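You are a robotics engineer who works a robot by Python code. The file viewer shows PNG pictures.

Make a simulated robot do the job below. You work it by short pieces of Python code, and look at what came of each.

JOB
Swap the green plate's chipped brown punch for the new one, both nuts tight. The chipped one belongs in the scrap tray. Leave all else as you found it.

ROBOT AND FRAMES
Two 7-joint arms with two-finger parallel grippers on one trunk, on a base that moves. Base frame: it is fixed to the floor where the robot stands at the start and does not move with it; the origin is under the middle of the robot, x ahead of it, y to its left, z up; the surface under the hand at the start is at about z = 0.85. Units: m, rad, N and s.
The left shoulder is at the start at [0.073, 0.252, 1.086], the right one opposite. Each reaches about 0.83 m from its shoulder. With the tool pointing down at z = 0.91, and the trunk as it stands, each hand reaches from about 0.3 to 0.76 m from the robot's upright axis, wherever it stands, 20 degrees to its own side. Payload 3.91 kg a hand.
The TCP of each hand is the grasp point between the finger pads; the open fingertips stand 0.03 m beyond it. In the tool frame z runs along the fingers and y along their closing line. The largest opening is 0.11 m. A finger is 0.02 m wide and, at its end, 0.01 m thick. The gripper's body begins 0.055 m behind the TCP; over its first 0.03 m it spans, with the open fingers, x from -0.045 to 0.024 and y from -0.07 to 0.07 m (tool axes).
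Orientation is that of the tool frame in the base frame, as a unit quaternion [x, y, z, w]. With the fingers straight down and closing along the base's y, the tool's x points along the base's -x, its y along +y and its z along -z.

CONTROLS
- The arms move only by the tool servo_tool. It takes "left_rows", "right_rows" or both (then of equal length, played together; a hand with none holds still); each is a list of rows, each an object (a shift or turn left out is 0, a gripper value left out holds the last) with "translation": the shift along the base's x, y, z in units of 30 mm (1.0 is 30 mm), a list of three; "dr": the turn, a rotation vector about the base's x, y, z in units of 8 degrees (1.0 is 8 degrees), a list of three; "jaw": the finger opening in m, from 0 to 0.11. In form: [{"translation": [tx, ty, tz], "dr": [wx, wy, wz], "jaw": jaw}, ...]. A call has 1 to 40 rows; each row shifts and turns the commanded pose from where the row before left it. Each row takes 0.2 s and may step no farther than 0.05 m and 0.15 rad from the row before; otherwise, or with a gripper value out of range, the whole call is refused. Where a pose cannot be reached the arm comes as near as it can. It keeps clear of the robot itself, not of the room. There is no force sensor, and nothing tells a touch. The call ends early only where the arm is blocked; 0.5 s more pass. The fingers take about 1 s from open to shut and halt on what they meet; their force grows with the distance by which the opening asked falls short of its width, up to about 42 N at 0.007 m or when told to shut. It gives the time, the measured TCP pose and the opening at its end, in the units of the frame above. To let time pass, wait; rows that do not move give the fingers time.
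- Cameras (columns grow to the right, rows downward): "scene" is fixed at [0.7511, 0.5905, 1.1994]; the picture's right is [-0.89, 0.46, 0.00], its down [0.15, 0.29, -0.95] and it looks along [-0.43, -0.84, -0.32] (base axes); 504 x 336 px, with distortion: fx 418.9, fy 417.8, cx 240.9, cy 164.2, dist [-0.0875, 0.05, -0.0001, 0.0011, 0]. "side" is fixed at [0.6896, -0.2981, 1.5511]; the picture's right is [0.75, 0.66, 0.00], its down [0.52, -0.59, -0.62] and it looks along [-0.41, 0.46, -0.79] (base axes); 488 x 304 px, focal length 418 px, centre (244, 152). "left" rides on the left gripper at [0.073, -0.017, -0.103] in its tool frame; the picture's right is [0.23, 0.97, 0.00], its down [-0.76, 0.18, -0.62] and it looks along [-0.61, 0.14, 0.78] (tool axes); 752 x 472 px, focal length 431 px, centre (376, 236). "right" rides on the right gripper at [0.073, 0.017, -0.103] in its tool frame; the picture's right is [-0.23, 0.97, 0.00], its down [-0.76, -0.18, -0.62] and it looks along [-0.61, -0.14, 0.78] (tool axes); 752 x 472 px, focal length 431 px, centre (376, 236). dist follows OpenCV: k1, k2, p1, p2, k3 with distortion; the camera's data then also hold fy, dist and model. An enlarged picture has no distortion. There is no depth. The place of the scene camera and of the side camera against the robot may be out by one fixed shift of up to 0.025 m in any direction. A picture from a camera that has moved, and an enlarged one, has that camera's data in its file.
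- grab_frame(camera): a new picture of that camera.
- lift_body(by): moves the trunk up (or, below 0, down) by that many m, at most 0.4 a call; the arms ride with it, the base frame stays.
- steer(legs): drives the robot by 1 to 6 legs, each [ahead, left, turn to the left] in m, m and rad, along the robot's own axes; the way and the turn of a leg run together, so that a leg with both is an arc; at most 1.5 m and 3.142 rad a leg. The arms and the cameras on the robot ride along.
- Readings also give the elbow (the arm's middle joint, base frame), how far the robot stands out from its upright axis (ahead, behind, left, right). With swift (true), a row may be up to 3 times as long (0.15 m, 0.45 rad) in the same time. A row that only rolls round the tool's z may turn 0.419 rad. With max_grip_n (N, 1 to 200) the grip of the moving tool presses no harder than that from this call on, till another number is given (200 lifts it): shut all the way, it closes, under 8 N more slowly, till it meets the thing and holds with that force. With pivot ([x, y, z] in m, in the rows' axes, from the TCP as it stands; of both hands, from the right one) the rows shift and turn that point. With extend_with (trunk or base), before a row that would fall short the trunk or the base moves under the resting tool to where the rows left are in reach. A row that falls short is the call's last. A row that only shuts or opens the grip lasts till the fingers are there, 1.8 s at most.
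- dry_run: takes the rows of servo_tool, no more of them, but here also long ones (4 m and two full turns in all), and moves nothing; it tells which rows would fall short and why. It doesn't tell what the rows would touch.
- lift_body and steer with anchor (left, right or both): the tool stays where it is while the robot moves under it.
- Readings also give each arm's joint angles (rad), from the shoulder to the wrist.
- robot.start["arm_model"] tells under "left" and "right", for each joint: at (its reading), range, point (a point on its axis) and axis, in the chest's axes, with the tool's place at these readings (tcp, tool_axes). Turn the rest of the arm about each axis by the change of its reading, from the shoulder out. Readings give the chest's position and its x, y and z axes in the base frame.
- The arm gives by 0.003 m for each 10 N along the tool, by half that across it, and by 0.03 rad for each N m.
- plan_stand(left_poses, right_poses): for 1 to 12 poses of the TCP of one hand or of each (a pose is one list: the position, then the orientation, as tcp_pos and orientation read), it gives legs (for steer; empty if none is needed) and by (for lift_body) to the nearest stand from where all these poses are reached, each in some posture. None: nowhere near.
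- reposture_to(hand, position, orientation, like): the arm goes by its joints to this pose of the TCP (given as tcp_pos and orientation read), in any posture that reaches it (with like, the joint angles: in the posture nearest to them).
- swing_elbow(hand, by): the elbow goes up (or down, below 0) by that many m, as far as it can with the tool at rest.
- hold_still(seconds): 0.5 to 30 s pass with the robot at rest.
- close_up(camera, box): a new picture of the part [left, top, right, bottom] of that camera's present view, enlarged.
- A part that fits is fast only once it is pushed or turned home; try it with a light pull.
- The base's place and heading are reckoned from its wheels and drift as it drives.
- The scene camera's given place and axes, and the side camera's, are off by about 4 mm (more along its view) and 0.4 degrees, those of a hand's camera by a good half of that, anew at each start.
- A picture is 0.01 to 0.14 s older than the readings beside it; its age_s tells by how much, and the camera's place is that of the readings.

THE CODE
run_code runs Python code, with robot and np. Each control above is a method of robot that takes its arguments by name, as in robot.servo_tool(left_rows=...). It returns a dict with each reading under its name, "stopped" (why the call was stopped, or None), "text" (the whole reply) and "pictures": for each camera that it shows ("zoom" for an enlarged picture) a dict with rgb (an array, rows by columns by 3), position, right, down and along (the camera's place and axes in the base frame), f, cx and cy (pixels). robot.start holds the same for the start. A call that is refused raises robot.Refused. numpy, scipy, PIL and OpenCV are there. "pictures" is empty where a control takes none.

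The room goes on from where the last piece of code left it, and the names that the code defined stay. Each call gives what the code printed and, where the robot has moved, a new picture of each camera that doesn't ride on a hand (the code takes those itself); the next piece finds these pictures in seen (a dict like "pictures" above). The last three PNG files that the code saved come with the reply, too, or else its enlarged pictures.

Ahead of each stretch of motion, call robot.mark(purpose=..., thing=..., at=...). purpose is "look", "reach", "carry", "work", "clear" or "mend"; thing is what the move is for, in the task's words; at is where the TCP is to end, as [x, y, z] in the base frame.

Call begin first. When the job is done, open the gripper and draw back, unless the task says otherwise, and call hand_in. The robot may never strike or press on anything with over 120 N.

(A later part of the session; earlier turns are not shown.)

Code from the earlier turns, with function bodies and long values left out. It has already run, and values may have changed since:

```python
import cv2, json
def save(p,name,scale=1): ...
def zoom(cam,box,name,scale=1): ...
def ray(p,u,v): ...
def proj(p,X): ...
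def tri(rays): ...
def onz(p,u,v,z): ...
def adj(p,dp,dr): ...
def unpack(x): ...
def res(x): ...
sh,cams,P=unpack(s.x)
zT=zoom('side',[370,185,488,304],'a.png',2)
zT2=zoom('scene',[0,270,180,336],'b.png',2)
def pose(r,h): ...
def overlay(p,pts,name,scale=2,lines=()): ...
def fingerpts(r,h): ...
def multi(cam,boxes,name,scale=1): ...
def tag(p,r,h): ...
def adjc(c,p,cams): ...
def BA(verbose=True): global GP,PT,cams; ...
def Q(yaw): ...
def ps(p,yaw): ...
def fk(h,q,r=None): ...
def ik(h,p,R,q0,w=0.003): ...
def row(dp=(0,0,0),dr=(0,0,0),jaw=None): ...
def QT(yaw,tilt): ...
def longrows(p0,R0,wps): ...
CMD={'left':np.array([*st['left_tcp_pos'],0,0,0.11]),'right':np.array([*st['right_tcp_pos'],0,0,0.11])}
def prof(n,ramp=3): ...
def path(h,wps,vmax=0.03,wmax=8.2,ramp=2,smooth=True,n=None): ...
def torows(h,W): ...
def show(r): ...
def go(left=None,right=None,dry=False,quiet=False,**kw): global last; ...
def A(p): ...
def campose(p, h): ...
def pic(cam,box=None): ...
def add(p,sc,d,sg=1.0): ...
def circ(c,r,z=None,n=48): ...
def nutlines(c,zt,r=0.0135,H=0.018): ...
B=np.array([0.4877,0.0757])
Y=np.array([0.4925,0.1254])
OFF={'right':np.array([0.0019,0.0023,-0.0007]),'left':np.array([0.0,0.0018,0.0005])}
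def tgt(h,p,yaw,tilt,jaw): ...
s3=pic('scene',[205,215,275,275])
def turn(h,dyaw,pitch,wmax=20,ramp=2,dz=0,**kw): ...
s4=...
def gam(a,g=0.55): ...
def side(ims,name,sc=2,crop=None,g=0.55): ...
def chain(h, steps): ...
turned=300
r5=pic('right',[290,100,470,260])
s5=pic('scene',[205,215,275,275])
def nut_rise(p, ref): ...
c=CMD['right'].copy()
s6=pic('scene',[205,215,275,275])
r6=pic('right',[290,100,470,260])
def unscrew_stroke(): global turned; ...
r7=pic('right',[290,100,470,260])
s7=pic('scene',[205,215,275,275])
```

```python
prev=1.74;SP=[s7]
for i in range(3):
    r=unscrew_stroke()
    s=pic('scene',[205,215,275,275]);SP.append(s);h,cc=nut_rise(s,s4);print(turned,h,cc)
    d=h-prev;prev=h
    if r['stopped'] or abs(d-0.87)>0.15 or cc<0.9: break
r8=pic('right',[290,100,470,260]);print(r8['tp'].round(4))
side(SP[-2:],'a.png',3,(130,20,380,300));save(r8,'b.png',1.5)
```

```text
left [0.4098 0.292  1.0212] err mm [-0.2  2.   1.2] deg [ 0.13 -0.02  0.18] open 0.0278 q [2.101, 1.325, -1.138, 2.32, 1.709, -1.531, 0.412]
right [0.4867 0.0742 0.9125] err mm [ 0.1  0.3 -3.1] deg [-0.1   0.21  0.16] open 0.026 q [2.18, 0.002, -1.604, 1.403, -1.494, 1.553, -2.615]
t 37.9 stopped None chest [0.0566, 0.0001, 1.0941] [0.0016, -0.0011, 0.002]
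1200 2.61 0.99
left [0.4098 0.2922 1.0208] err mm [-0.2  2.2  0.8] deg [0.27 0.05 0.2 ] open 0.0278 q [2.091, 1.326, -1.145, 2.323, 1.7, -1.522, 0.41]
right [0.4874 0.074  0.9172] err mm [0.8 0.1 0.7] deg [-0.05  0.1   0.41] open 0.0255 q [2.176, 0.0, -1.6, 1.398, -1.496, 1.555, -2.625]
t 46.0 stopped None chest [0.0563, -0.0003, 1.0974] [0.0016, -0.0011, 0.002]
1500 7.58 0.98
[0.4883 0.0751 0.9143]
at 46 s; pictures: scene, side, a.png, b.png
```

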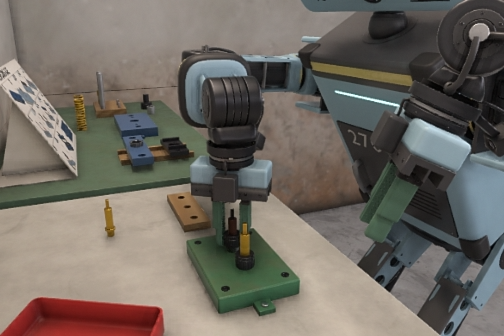

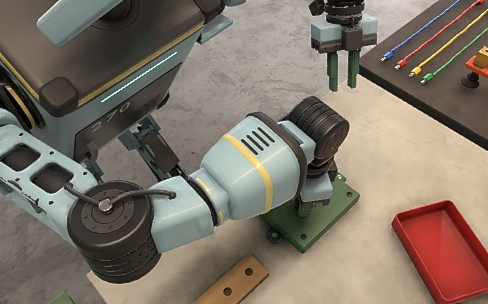

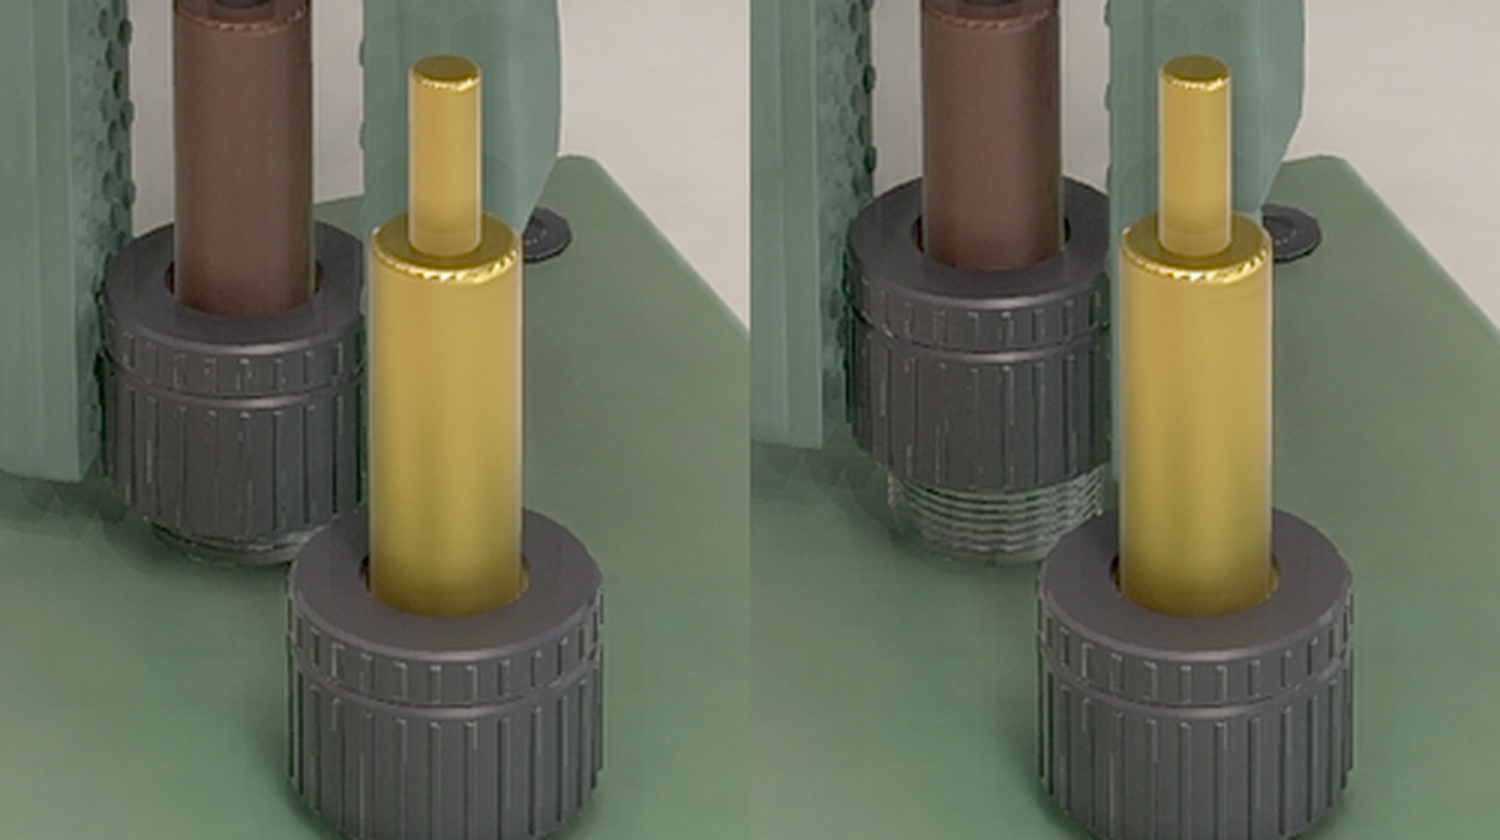

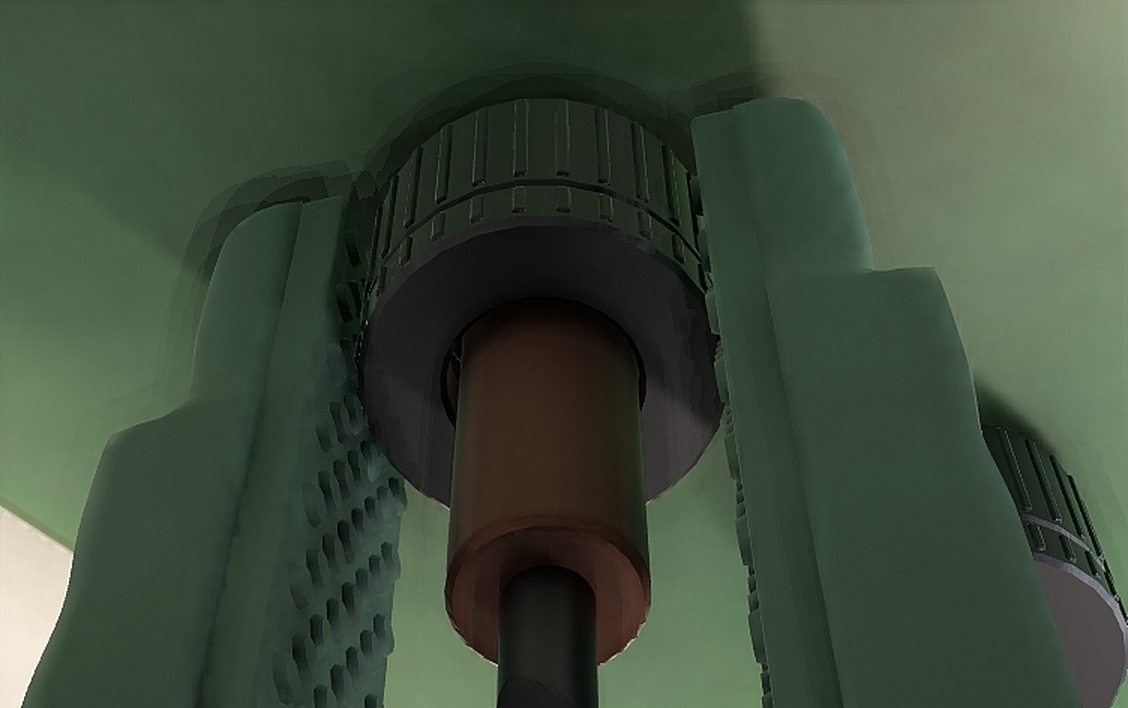

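```python
NUTFREE=CMD['right'].copy();print(NUTFREE)
def gripTCP(G,yaw,tilt,dz=0.016): return np.array(G)-QT(yaw,tilt).apply([0,0,dz])
YL,TL=-35,22
GB=gripTCP([*B,0.914],YL,TL);print(GB)
c=CMD['right'].copy();c[:2]+=[-0.0004,0.0003]
up=c.copy();up[2]+=0.088
WR=np.array([0.42,-0.23,1.015,50,0,0.018])
Wr=path('right',[np.r_[c[:2],c[2]+0.01,c[3:]],up,WR],vmax=0.026,ramp=3)
hov=GB+[0,0,0.058]
Wl0=path('left',[tgt('left',hov,YL,TL,0.028)],vmax=0.024,ramp=2)
k=len(Wr)-len(Wl0)+2
Wl=np.vstack([[CMD['left']]*k,Wl0]);print(len(Wr),len(Wl),k)
print(Wr[:9,:3].round(4))
print([round(float(np.linalg.norm(Wl[i,:2]-Wr[min(i,len(Wr)-1),:2])),2) for i in range(len(Wl))])
go(left=Wl,right=Wr,dry=True)
```

```text
[4.86600000e-01 7.39000000e-02 9.16466667e-01 5.00000000e+01
 0.00000000e+00 1.80000000e-02]
[0.48279024 0.07913785 0.92883494]
19 21 9
[[ 0.4864  0.0741  0.9243]
 [ 0.4862  0.0742  0.9367]
 [ 0.4862  0.0742  0.9555]
 [ 0.4862  0.0742  0.9789]
 [ 0.4849  0.0683  0.998 ]
 [ 0.481   0.0503  1.0051]
 [ 0.4757  0.026   1.0061]
 [ 0.4704  0.0017  1.007 ]
 [ 0.4651 -0.0227  1.0078]]
[0.23, 0.23, 0.23, 0.23, 0.23, 0.25, 0.27, 0.29, 0.32, 0.33, 0.34, 0.34, 0.35, 0.35, 0.35, 0.36, 0.35, 0.35, 0.33, 0.32, 0.31]
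21 every row is in reach
at 46 s; pictures: scene, side
```

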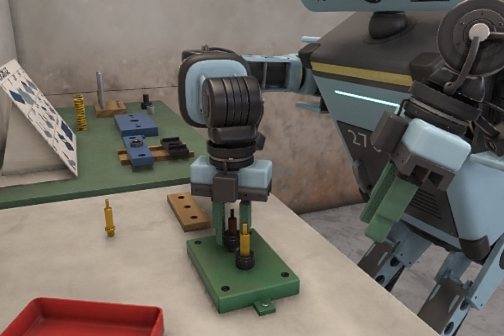

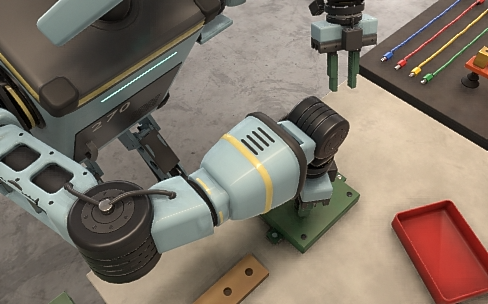

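```python
zs=c[2]+np.cumsum([0.004,0.008,0.012,0.015,0.016,0.016,0.014])
W1=np.array([np.r_[c[:2],z,c[3:]] for z in zs]);print(zs)
keep=CMD['right'].copy();CMD['right']=W1[-1].copy()
WR=np.array([0.42,-0.23,1.015,50,0,0.018])
W2=path('right',[WR],vmax=0.03,ramp=3);CMD['right']=keep
W2[:,2]=np.minimum(1.015,zs[-1]+np.cumsum([0.008,0.004]+[0.002]*(len(W2)-2)))
Wr=np.vstack([W1,W2]);k=len(Wr)-len(Wl0)
Wl=np.vstack([[CMD['left']]*k,Wl0]);print(len(Wr),k)
robot.mark(purpose='carry',thing='nut (lift it off the chipped punch and hold it aside)',at=WR[:3].tolist())
r=go(left=Wl,right=Wr)
l9=pic('left');save(l9,'a.png',1.5)
s9=pic('scene',[195,195,285,275]);save(s9,'b.png',2.5)
print(l9['tp'].round(4))
```

```text
[0.92046667 0.92846667 0.94046667 0.95546667 0.97146667 0.98746667
 1.00146667]
21 9
left [0.4837 0.0786 0.987 ] err mm [0.9 1.3 0.7] deg [0.27 0.05 0.2 ] open 0.0278 q [2.072, 0.581, -1.293, 2.047, 1.377, -1.562, 0.833]
right [ 0.421  -0.2264  1.0132] err mm [ 1.   3.6 -1.8] deg [-0.05  0.1   0.16] open 0.0255 q [2.285, 0.918, -1.401, 2.112, -1.312, 1.78, -2.787]
t 50.7 stopped None chest [0.0561, -0.0004, 1.0978] [0.0016, -0.0011, 0.002]
[0.4826 0.0772 0.9847]
at 51 s; pictures: scene, side, a.png, b.png
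```

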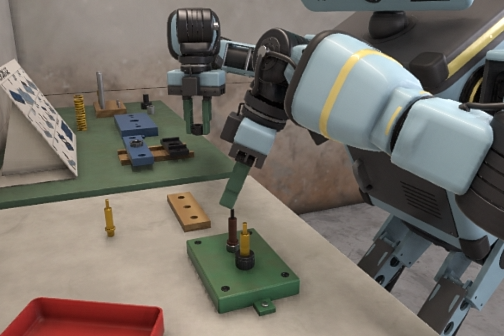

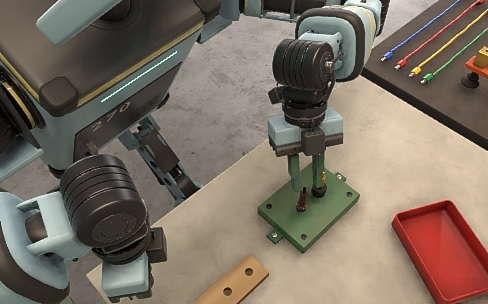

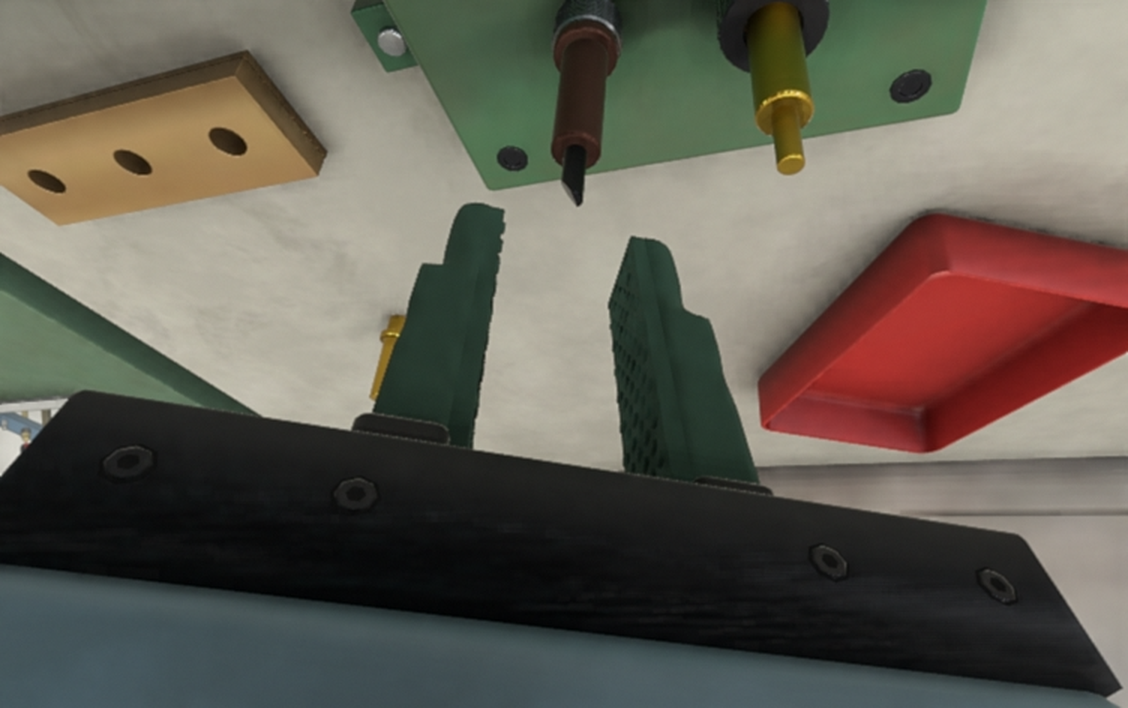

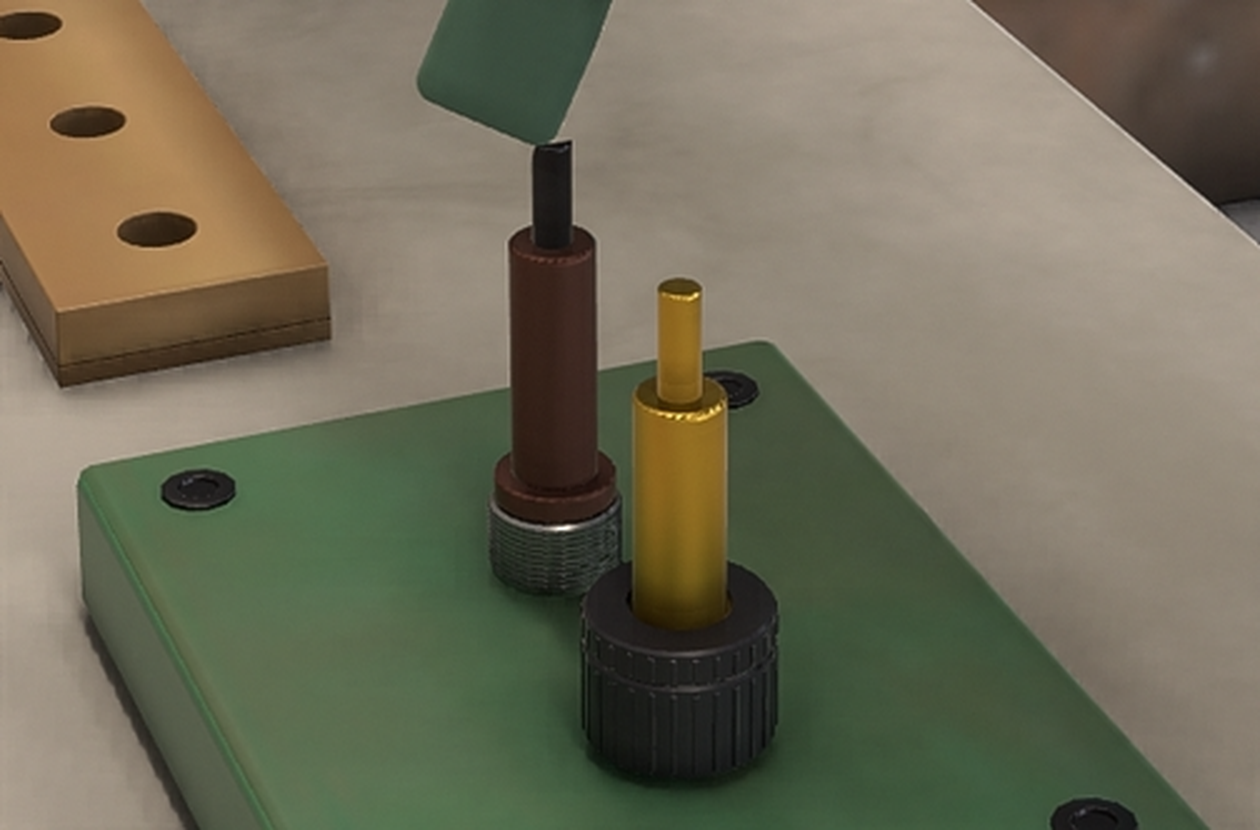

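```python
OFF['left']=np.array([0.0004,0.0010,0.0])
robot.mark(purpose='reach',thing='chipped brown punch',at=GB.tolist())
r=go(left=path('left',[tgt('left',GB,YL,TL,0.026)],vmax=0.016))
def punchlines(xy,zsh,ax=None):
    out=[]
    for dz,rr in((0.0162,0.003),(0,0.006),(-0.0383,0.006),(-0.0383,0.0085),(-0.042,0.0085),(-0.050,0.006)):
        out.append(circ([*xy,zsh+dz],rr))
    return out
l10=pic('left',[260,50,520,290]);print(l10['tp'].round(4))
overlay(A(l10),[],'a.png',2,punchlines(B,0.9272)[:5]+nutlines(Y,0.8943))
s10=pic('scene',[195,195,285,275]);save(s10,'b.png',2.5)
d10=pic('side',[270,160,350,230]);save(d10,'c.png',2.5)
```

```text
left [0.4835 0.0785 0.93  ] err mm [1.1 0.4 1.2] deg [-0.07  0.16  0.24] open 0.0256 q [1.991, 0.606, -1.367, 2.08, 1.267, -1.482, 0.845]
right [ 0.4209 -0.2265  1.0134] err mm [ 0.9  3.5 -1.6] deg [-0.1  -0.05  0.16] open 0.0255 q [2.321, 0.92, -1.431, 2.11, -1.297, 1.768, -2.791]
t 52.3 stopped None chest [0.0557, 0.0005, 1.0944] [0.0016, -0.0011, 0.002]
[0.4821 0.0784 0.9287]
at 52 s; pictures: scene, side, a.png, b.png, c.png
```

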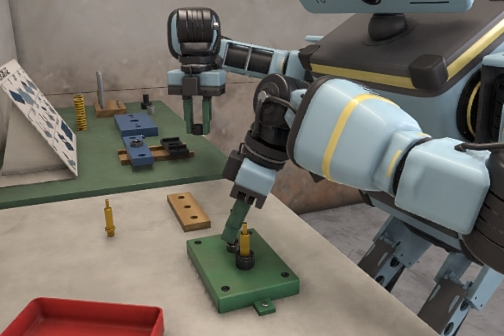

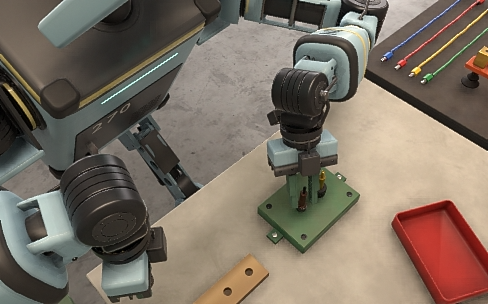

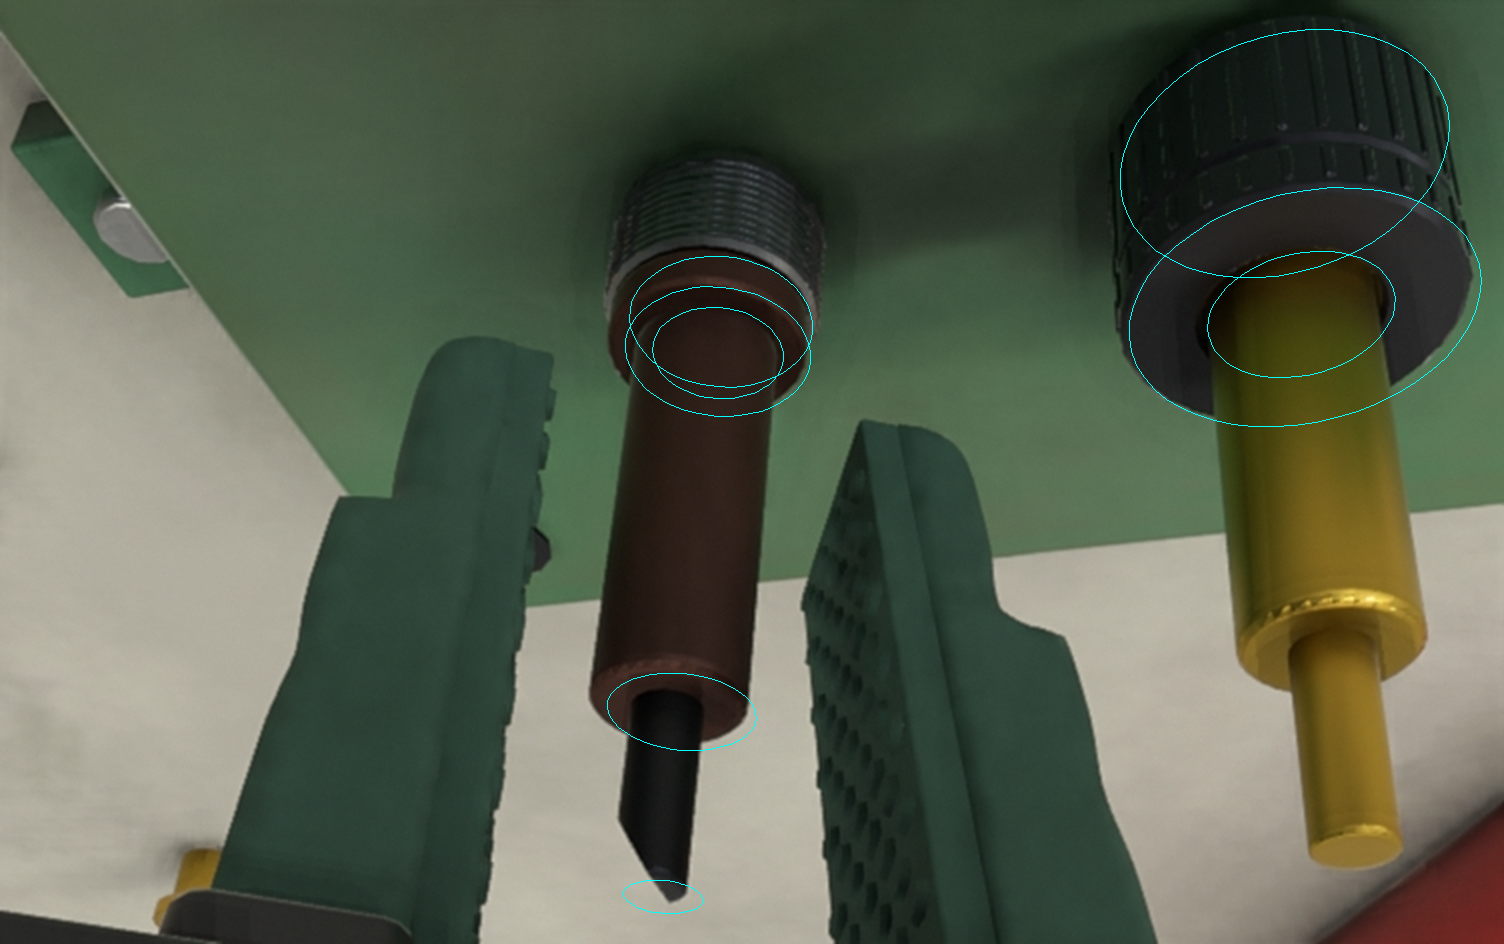

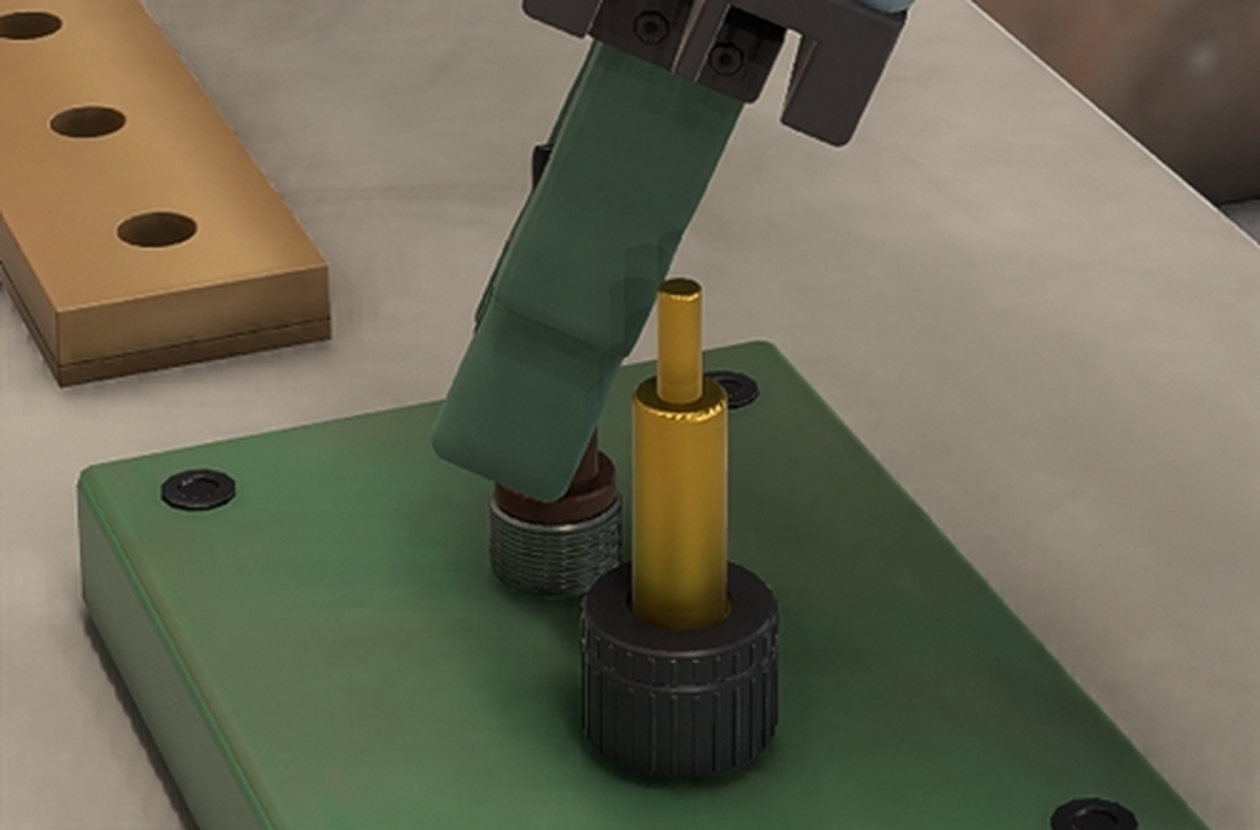

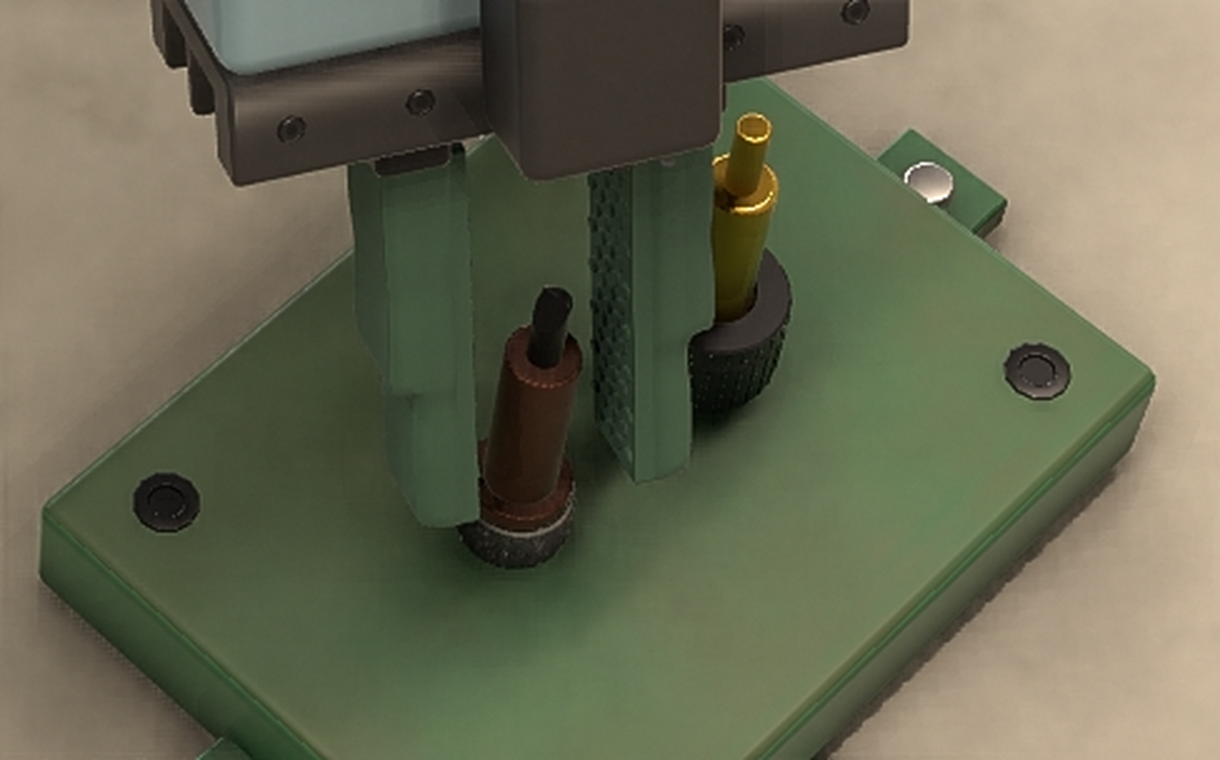

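```python
robot.mark(purpose='reach',thing='chipped brown punch',at=GB.tolist())
c=CMD['left'].copy();c[5]=0.003
r=go(left=[c])
SEAT=CMD['left'].copy();SEATr=dict(r)
LBOX=[290,50,470,290]
lseat=pic('left',LBOX);lseat_full=pic('left');sseat=pic('scene',[205,215,275,275]);dseat=pic('side',[285,175,325,220]);print(lseat['tp'].round(4))
save(lseat,'a.png',2)
aT=adj(zT,*cams['D']);aT2=adj(zT2,*cams['S'])
c1=tri([ray(aT,503/2,146/2),ray(aT2,910/2,482/2)])[0];c2=tri([ray(aT,760/2,600/2),ray(aT2,200/2,436/2)])[0];c3=onz(aT,783/2,72/2,(c1[2]+c2[2])/2)
print(c1,c2,c3);TC=(c2+c3)/2;ul=(c2-c1)/np.linalg.norm(c2-c1);print(TC,ul)
GT=np.r_[(TC-0.02*ul)[:2],0.857+0.037*np.cos(np.radians(55))+0.006*np.sin(np.radians(55))]
TT=gripTCP(GT,-123,-33);print(GT,TT)
GN=gripTCP([0.6414,-0.1069,0.914-0.0263],YL,TL)
p0=CMD['left'][:3]
print(robot.dry_run(left_rows=longrows(p0,QT(YL,TL),[(p0+[0,0,0.06],QT(YL,TL)),((p0+TT)/2+[0,0,0.07],QT(-80,-5)),(TT+[0,0,0.06],QT(-123,-33)),(TT,QT(-123,-33)),(TT+[-0.01,-0.02,0.06],QT(-123,-33)),((TT+GN)/2+[0,0,0.07],QT(-80,-5)),(GN+[0,0,0.06],QT(YL,TL)),(GN,QT(YL,TL))]))['text'])
```

```text
left [0.4836 0.0786 0.9298] err mm [1.2 0.5 1. ] deg [-0.07  0.16  0.24] open 0.0119 q [1.99, 0.606, -1.367, 2.08, 1.267, -1.482, 0.845]
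right [ 0.4209 -0.2264  1.0134] err mm [ 0.9  3.6 -1.6] deg [-0.05  0.1   0.16] open 0.0255 q [2.321, 0.92, -1.431, 2.11, -1.297, 1.768, -2.791]
t 52.8 stopped None chest [0.0557, 0.0006, 1.0944] [0.0016, -0.0011, 0.002]
[0.4821 0.0785 0.9286]
[0.62996022 0.17530049 0.88350408] [0.7702279  0.08294141 0.88186847] [0.69234054 0.27246794 0.88268628]
[0.73128422 0.17770467 0.88227737] [ 0.83516494 -0.54991334 -0.00973856]
[0.71458092 0.18870294 0.88313724] [0.70983481 0.18139458 0.89655597]
left hand would fall short: row 6, 7 (row 6: the arm would meet the robot's body; short by 0.032 m and 0.209 rad; another posture of the arm reaches the last pose; with extend_with the robot looks for a place from which the rows are in reach)
at 53 s; pictures: scene, side, a.png
```

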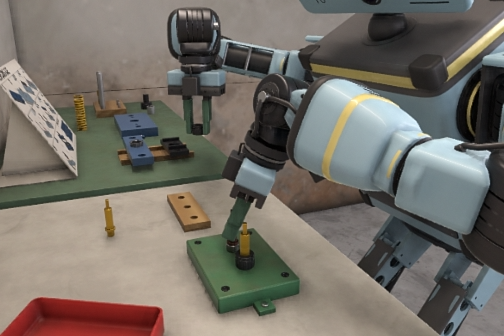

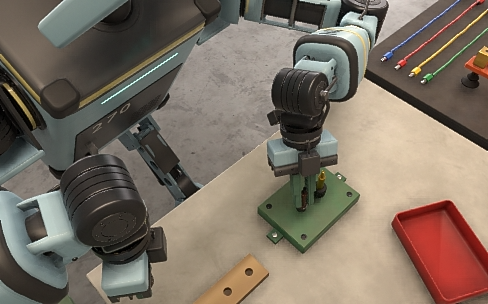

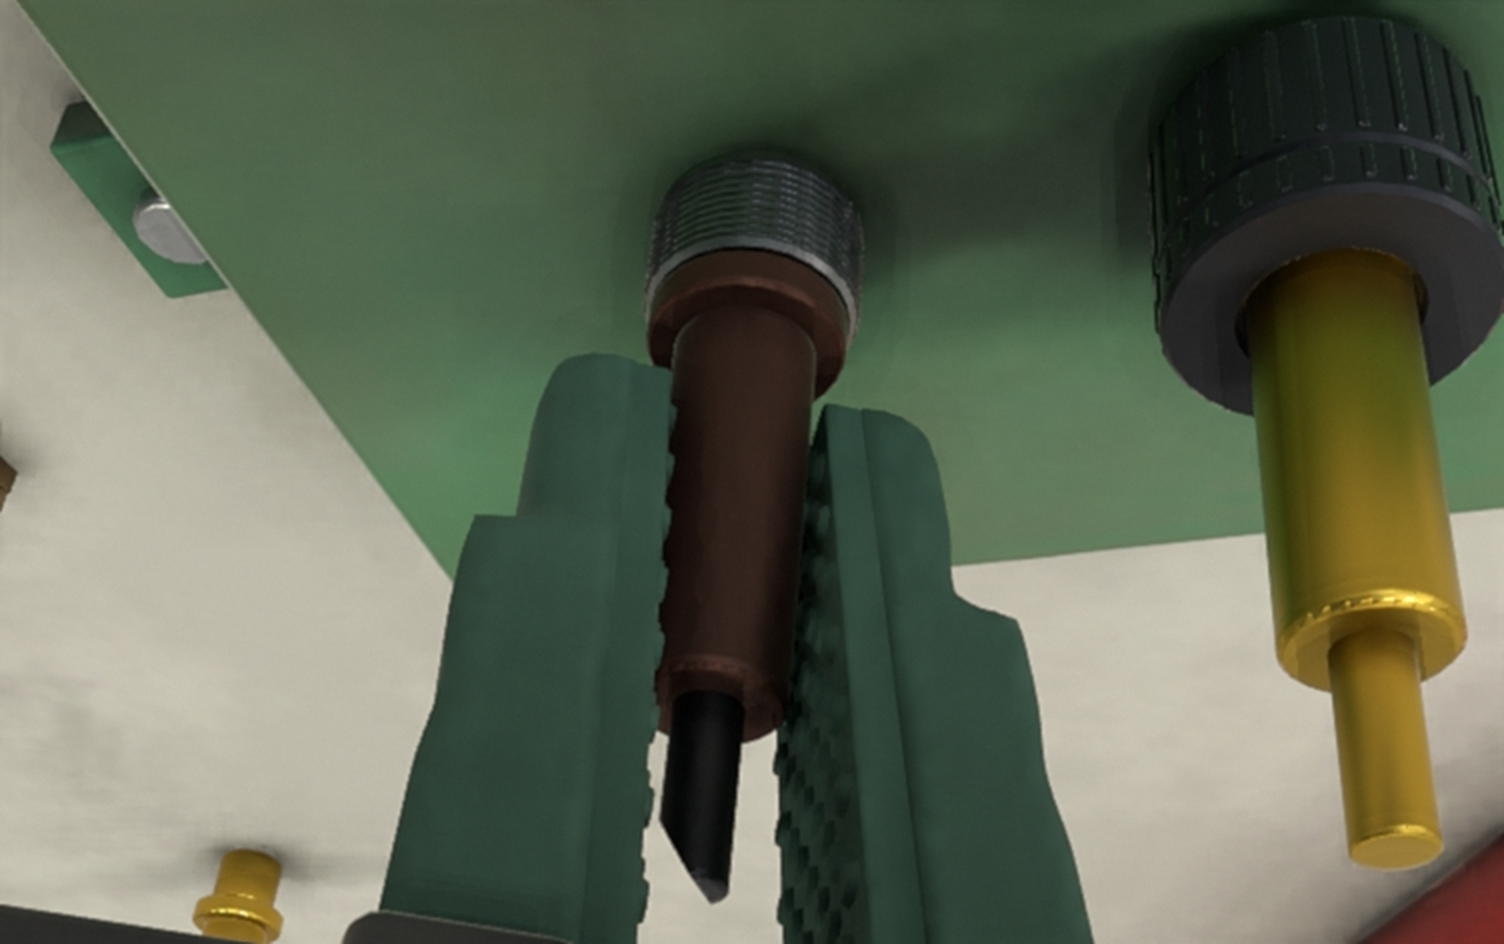

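```python
c=CMD['left'].copy()
def up(c,dz): d=c.copy();d[2]+=dz;return d
zs=np.cumsum([0.002,0.004,0.007,0.011,0.015])
W1=np.array([up(c,z) for z in zs])
keep=CMD['left'].copy();CMD['left']=W1[-1].copy()
e=np.array(tgt('left',TT,-123,-33,0.003))
W2=path('left',[up(c,0.066)+[0.006,0.002,0,0,0,0],up(e,0.062)+[-0.012,-0.006,0,4,3,0],up(e,0.03),e],vmax=0.024,wmax=7.5,ramp=2)
CMD['left']=keep
W2=W2[1:]
W=np.vstack([W1,W2[:-1],(W2[-2]+2*W2[-1])/3,W2[-1]]);print(W.round(3))
go(left=W,dry=True)
```

```text
[[ 4.82000e-01  7.80000e-02  9.31000e-01 -3.50000e+01  2.20000e+01
   3.00000e-03]
 [ 4.82000e-01  7.80000e-02  9.35000e-01 -3.50000e+01  2.20000e+01
   3.00000e-03]
 [ 4.82000e-01  7.80000e-02  9.42000e-01 -3.50000e+01  2.20000e+01
   3.00000e-03]
 [ 4.82000e-01  7.80000e-02  9.53000e-01 -3.50000e+01  2.20000e+01
   3.00000e-03]
 [ 4.82000e-01  7.80000e-02  9.68000e-01 -3.50000e+01  2.20000e+01
   3.00000e-03]
 [ 4.90000e-01  8.10000e-02  9.87000e-01 -3.61730e+01  2.12740e+01
   3.00000e-03]
 [ 5.01000e-01  8.60000e-02  9.91000e-01 -4.00280e+01  1.88870e+01
   3.00000e-03]
 [ 5.15000e-01  9.20000e-02  9.90000e-01 -4.57250e+01  1.53610e+01
   3.00000e-03]
 [ 5.30000e-01  9.90000e-02  9.88000e-01 -5.17560e+01  1.16270e+01
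   3.00000e-03]
 [ 5.45000e-01  1.06000e-01  9.85000e-01 -5.77870e+01  7.89400e+00
   3.00000e-03]
 [ 5.60000e-01  1.12000e-01  9.82000e-01 -6.38180e+01  4.16000e+00
   3.00000e-03]
 [ 5.75000e-01  1.19000e-01  9.80000e-01 -6.98490e+01  4.27000e-01
   3.00000e-03]
 [ 5.90000e-01  1.26000e-01  9.77000e-01 -7.58800e+01 -3.30700e+00
   3.00000e-03]
 [ 6.05000e-01  1.33000e-01  9.75000e-01 -8.19110e+01 -7.04000e+00
   3.00000e-03]
 [ 6.20000e-01  1.40000e-01  9.72000e-01 -8.79420e+01 -1.07740e+01
   3.00000e-03]
 [ 6.35000e-01  1.46000e-01  9.69000e-01 -9.39730e+01 -1.45070e+01
   3.00000e-03]
 [ 6.50000e-01  1.53000e-01  9.67000e-01 -1.00005e+02 -1.82410e+01
   3.00000e-03]
 [ 6.65000e-01  1.60000e-01  9.64000e-01 -1.06036e+02 -2.19740e+01
   3.00000e-03]
 [ 6.80000e-01  1.67000e-01  9.62000e-01 -1.12067e+02 -2.57080e+01
   3.00000e-03]
 [ 6.94000e-01  1.73000e-01  9.55000e-01 -1.17372e+02 -2.90650e+01
   3.00000e-03]
 [ 7.03000e-01  1.77000e-01  9.40000e-01 -1.20887e+02 -3.14450e+01
   3.00000e-03]
 [ 7.08000e-01  1.80000e-01  9.21000e-01 -1.22556e+02 -3.26670e+01
   3.00000e-03]
 [ 7.09000e-01  1.80000e-01  9.06000e-01 -1.23000e+02 -3.30000e+01
   3.00000e-03]
 [ 7.09000e-01  1.80000e-01  9.00000e-01 -1.23000e+02 -3.30000e+01
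   3.00000e-03]
 [ 7.09000e-01  1.80000e-01  8.97000e-01 -1.23000e+02 -3.30000e+01
   3.00000e-03]]
25 every row is in reach
at 53 s; pictures: scene, side
```

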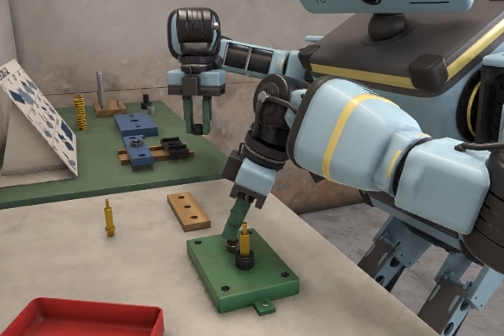

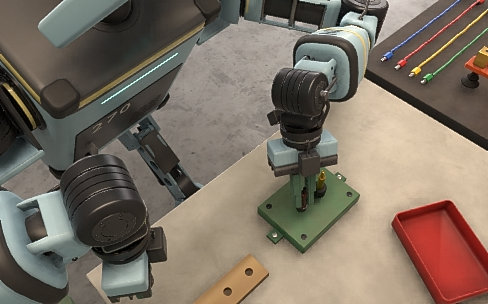

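```python
np.set_printoptions(suppress=True,linewidth=150)
robot.mark(purpose='carry',thing='chipped brown punch (to the scrap tray)',at=TT.tolist())
r=go(left=W)
l11=pic('left');save(l11,'a.png',1.5)
s11=pic('scene',[205,215,275,275]);save(s11,'b.png',2.5)
d11=pic('side',[285,175,325,220]);save(d11,'c.png',2.5)
```

```text
left [0.7106 0.1824 0.8957] err mm [ 1.2  2.  -0.9] deg [ 0.01 -0.03 -0.19] open 0.0119 q [2.14, 0.168, -1.756, 0.913, 1.136, -1.552, -1.372]
right [ 0.421  -0.2264  1.0134] err mm [ 1.   3.6 -1.6] deg [-0.05  0.1   0.16] open 0.0255 q [2.32, 0.92, -1.431, 2.11, -1.299, 1.766, -2.791]
t 58.2 stopped None chest [0.0562, -0.0007, 1.0952] [0.0016, -0.0011, 0.002]
at 58 s; pictures: scene, side, a.png, b.png, c.png
```

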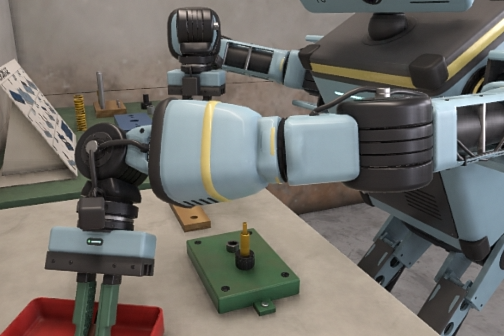

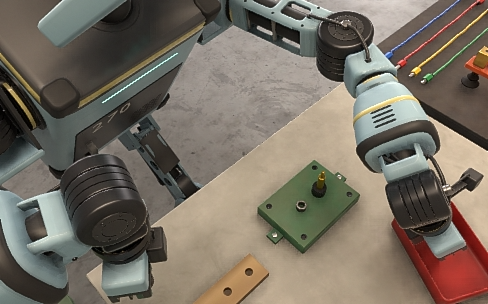

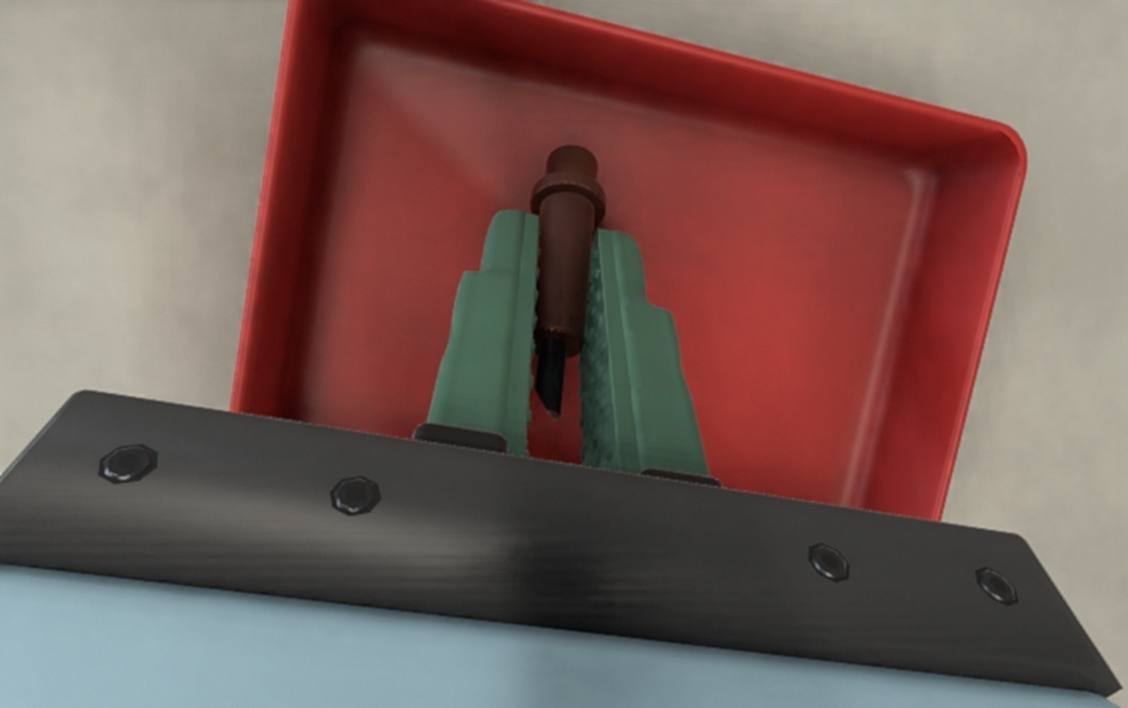

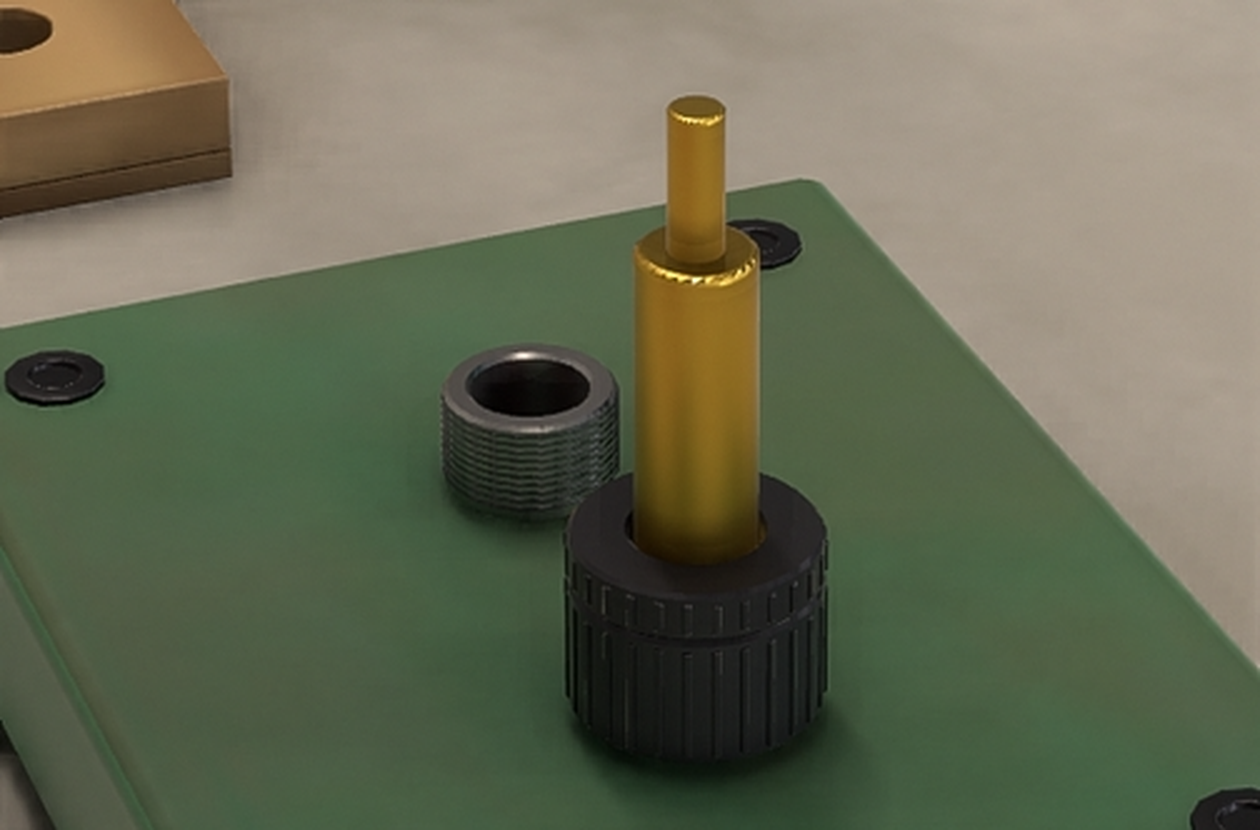

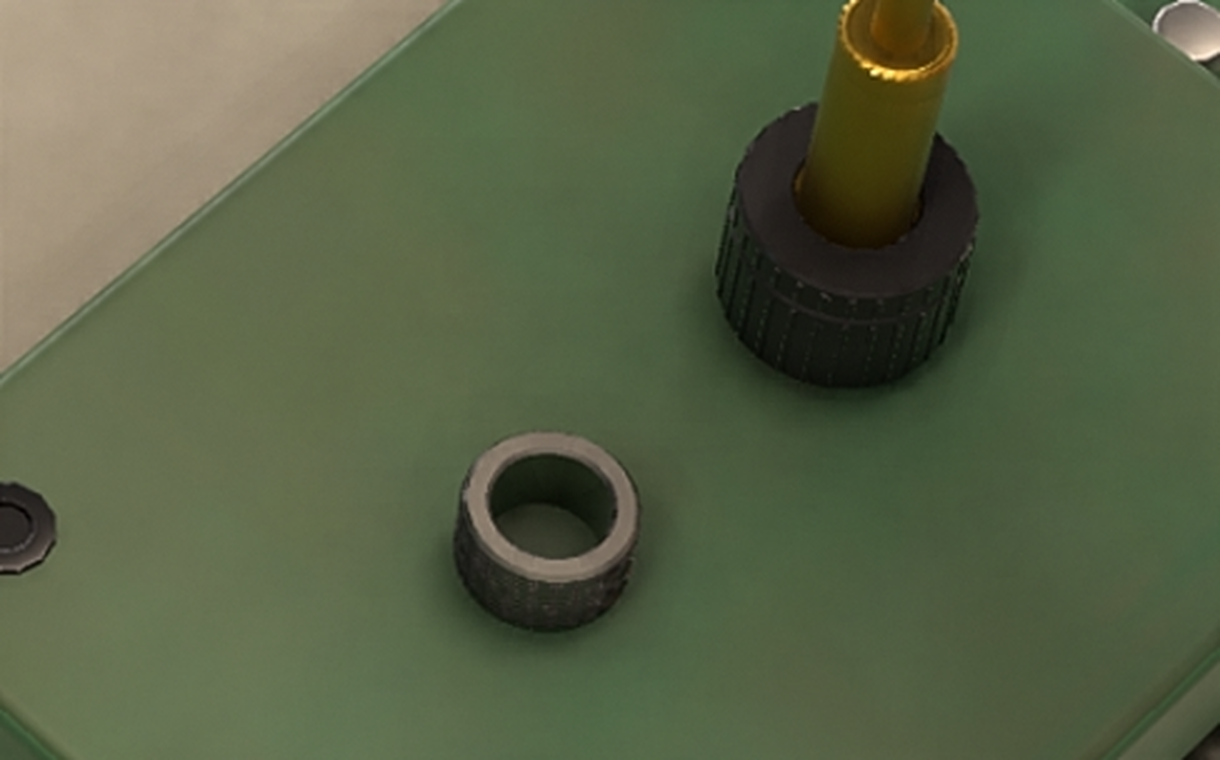

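```python
lold=pic('left',LBOX)
robot.mark(purpose='clear',thing='chipped brown punch (let go in the scrap tray)',at=TT.tolist())
c=CMD['left'].copy();c[5]=0.032
r=go(left=[c])
l12=pic('left');save(l12,'a.png',1.2)
N=PT['nsh'][:2].copy()
GN=gripTCP([*N,0.914-0.0263],YL,TL);print(GN)
hovN=np.array(tgt('left',GN+[0,0,0.05],YL,TL,0.032))
c=CMD['left'].copy()
Wn=path('left',[up(c,0.04)+[-0.005,-0.008,0,3,3,0],[0.675,0.12,0.965,-90,-10,0.032],[0.64,0.0,0.97,-48,18,0.032],up(hovN,0.012)+[0,0.015,0,0,0,0],hovN],vmax=0.028,wmax=8,ramp=2)
print(Wn.round(3));go(left=Wn,dry=True)
```

```text
left [0.7107 0.1824 0.8958] err mm [ 1.3  2.  -0.8] deg [ 0.01 -0.03 -0.19] open 0.032 q [2.138, 0.168, -1.756, 0.913, 1.136, -1.552, -1.374]
right [ 0.4209 -0.2265  1.0134] err mm [ 0.9  3.5 -1.6] deg [-0.1  -0.05  0.16] open 0.0255 q [2.32, 0.92, -1.431, 2.11, -1.299, 1.766, -2.791]
t 58.8 stopped None chest [0.056, -0.0008, 1.0952] [0.0016, -0.0011, 0.002]
[ 0.63647634 -0.10347603  0.90253494]
[[   0.708    0.178    0.907 -122.19   -32.19     0.032]
 [   0.706    0.174    0.922 -120.391  -30.633    0.032]
 [   0.701    0.167    0.937 -116.508  -27.76     0.032]
 [   0.695    0.156    0.945 -110.77   -23.847    0.032]
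 [   0.689    0.145    0.951 -104.436  -19.624    0.032]
 [   0.683    0.134    0.957  -98.103  -15.402    0.032]
 [   0.677    0.122    0.962  -91.77   -11.18     0.032]
 [   0.671    0.106    0.965  -85.436   -6.958    0.032]
 [   0.666    0.089    0.966  -79.103   -2.735    0.032]
 [   0.661    0.071    0.967  -72.769    1.487    0.032]
 [   0.655    0.053    0.968  -66.436    5.709    0.032]
 [   0.65     0.035    0.969  -60.103    9.932    0.032]
 [   0.645    0.016    0.969  -53.824   14.086    0.032]
 [   0.641   -0.004    0.969  -48.22    17.415    0.032]
 [   0.639   -0.029    0.968  -43.796   19.293    0.032]
 [   0.638   -0.055    0.967  -39.937   20.481    0.032]
 [   0.637   -0.079    0.964  -36.773   21.455    0.032]
 [   0.636   -0.095    0.958  -35.269   21.917    0.032]
 [   0.636   -0.104    0.953  -35.      22.       0.032]]
19 every row is in reach
at 59 s; pictures: scene, side, a.png
```

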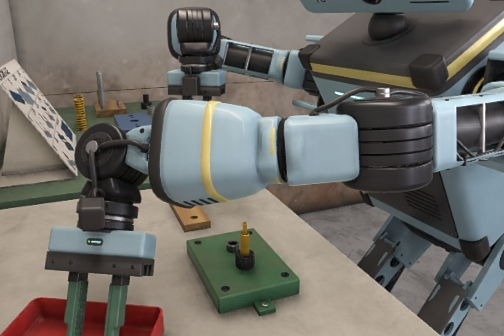

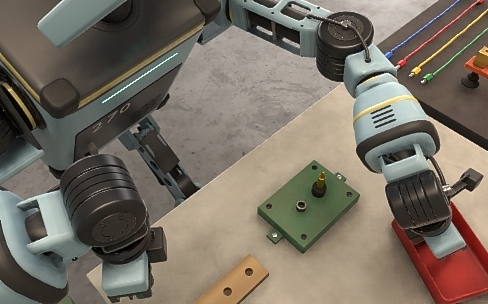

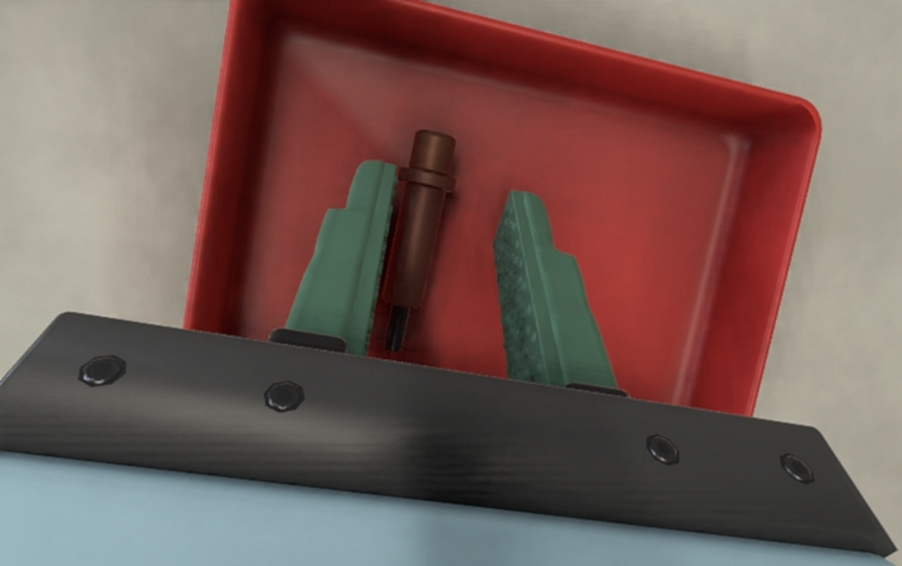

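```python
hovN=np.array(tgt('left',GN+[0,0,0.057],YL,TL,0.032))
Wn=path('left',[up(c,0.04)+[-0.005,-0.008,0,3,3,0],[0.675,0.12,0.965,-90,-10,0.032],[0.64,0.0,0.972,-48,18,0.032],up(hovN,0.010)+[0,0.015,0,0,0,0],hovN],vmax=0.028,wmax=8,ramp=2)
robot.mark(purpose='reach',thing='new punch',at=(GN+[0,0,0.057]).tolist())
r=go(left=Wn)
l13=pic('left',[280,0,500,200]);print(l13['tp'].round(4))
overlay(A(l13),[],'a.png',2,punchlines(N,PT['nsh'][2]))
s13=pic('scene',[70,150,160,245]);overlay(A(s13),fingerpts(r,'left'),'b.png',2.5,punchlines(N,PT['nsh'][2]))
d13=pic('side');
```

```text
left [ 0.6344 -0.1029  0.9603] err mm [-1.7  1.6  0.8] deg [ 0.18 -0.06 -0.17] open 0.032 q [2.112, -0.11, -1.377, 0.956, 1.295, -1.386, 0.442]
right [ 0.4209 -0.2264  1.0135] err mm [ 0.9  3.6 -1.5] deg [-0.1  -0.05  0.16] open 0.0255 q [2.321, 0.92, -1.435, 2.112, -1.299, 1.765, -2.793]
t 63.4 stopped None chest [0.056, -0.0009, 1.0954] [0.0016, -0.0011, 0.002]
[ 0.6322 -0.1048  0.9603]
at 63 s; pictures: scene, side, a.png, b.png
```

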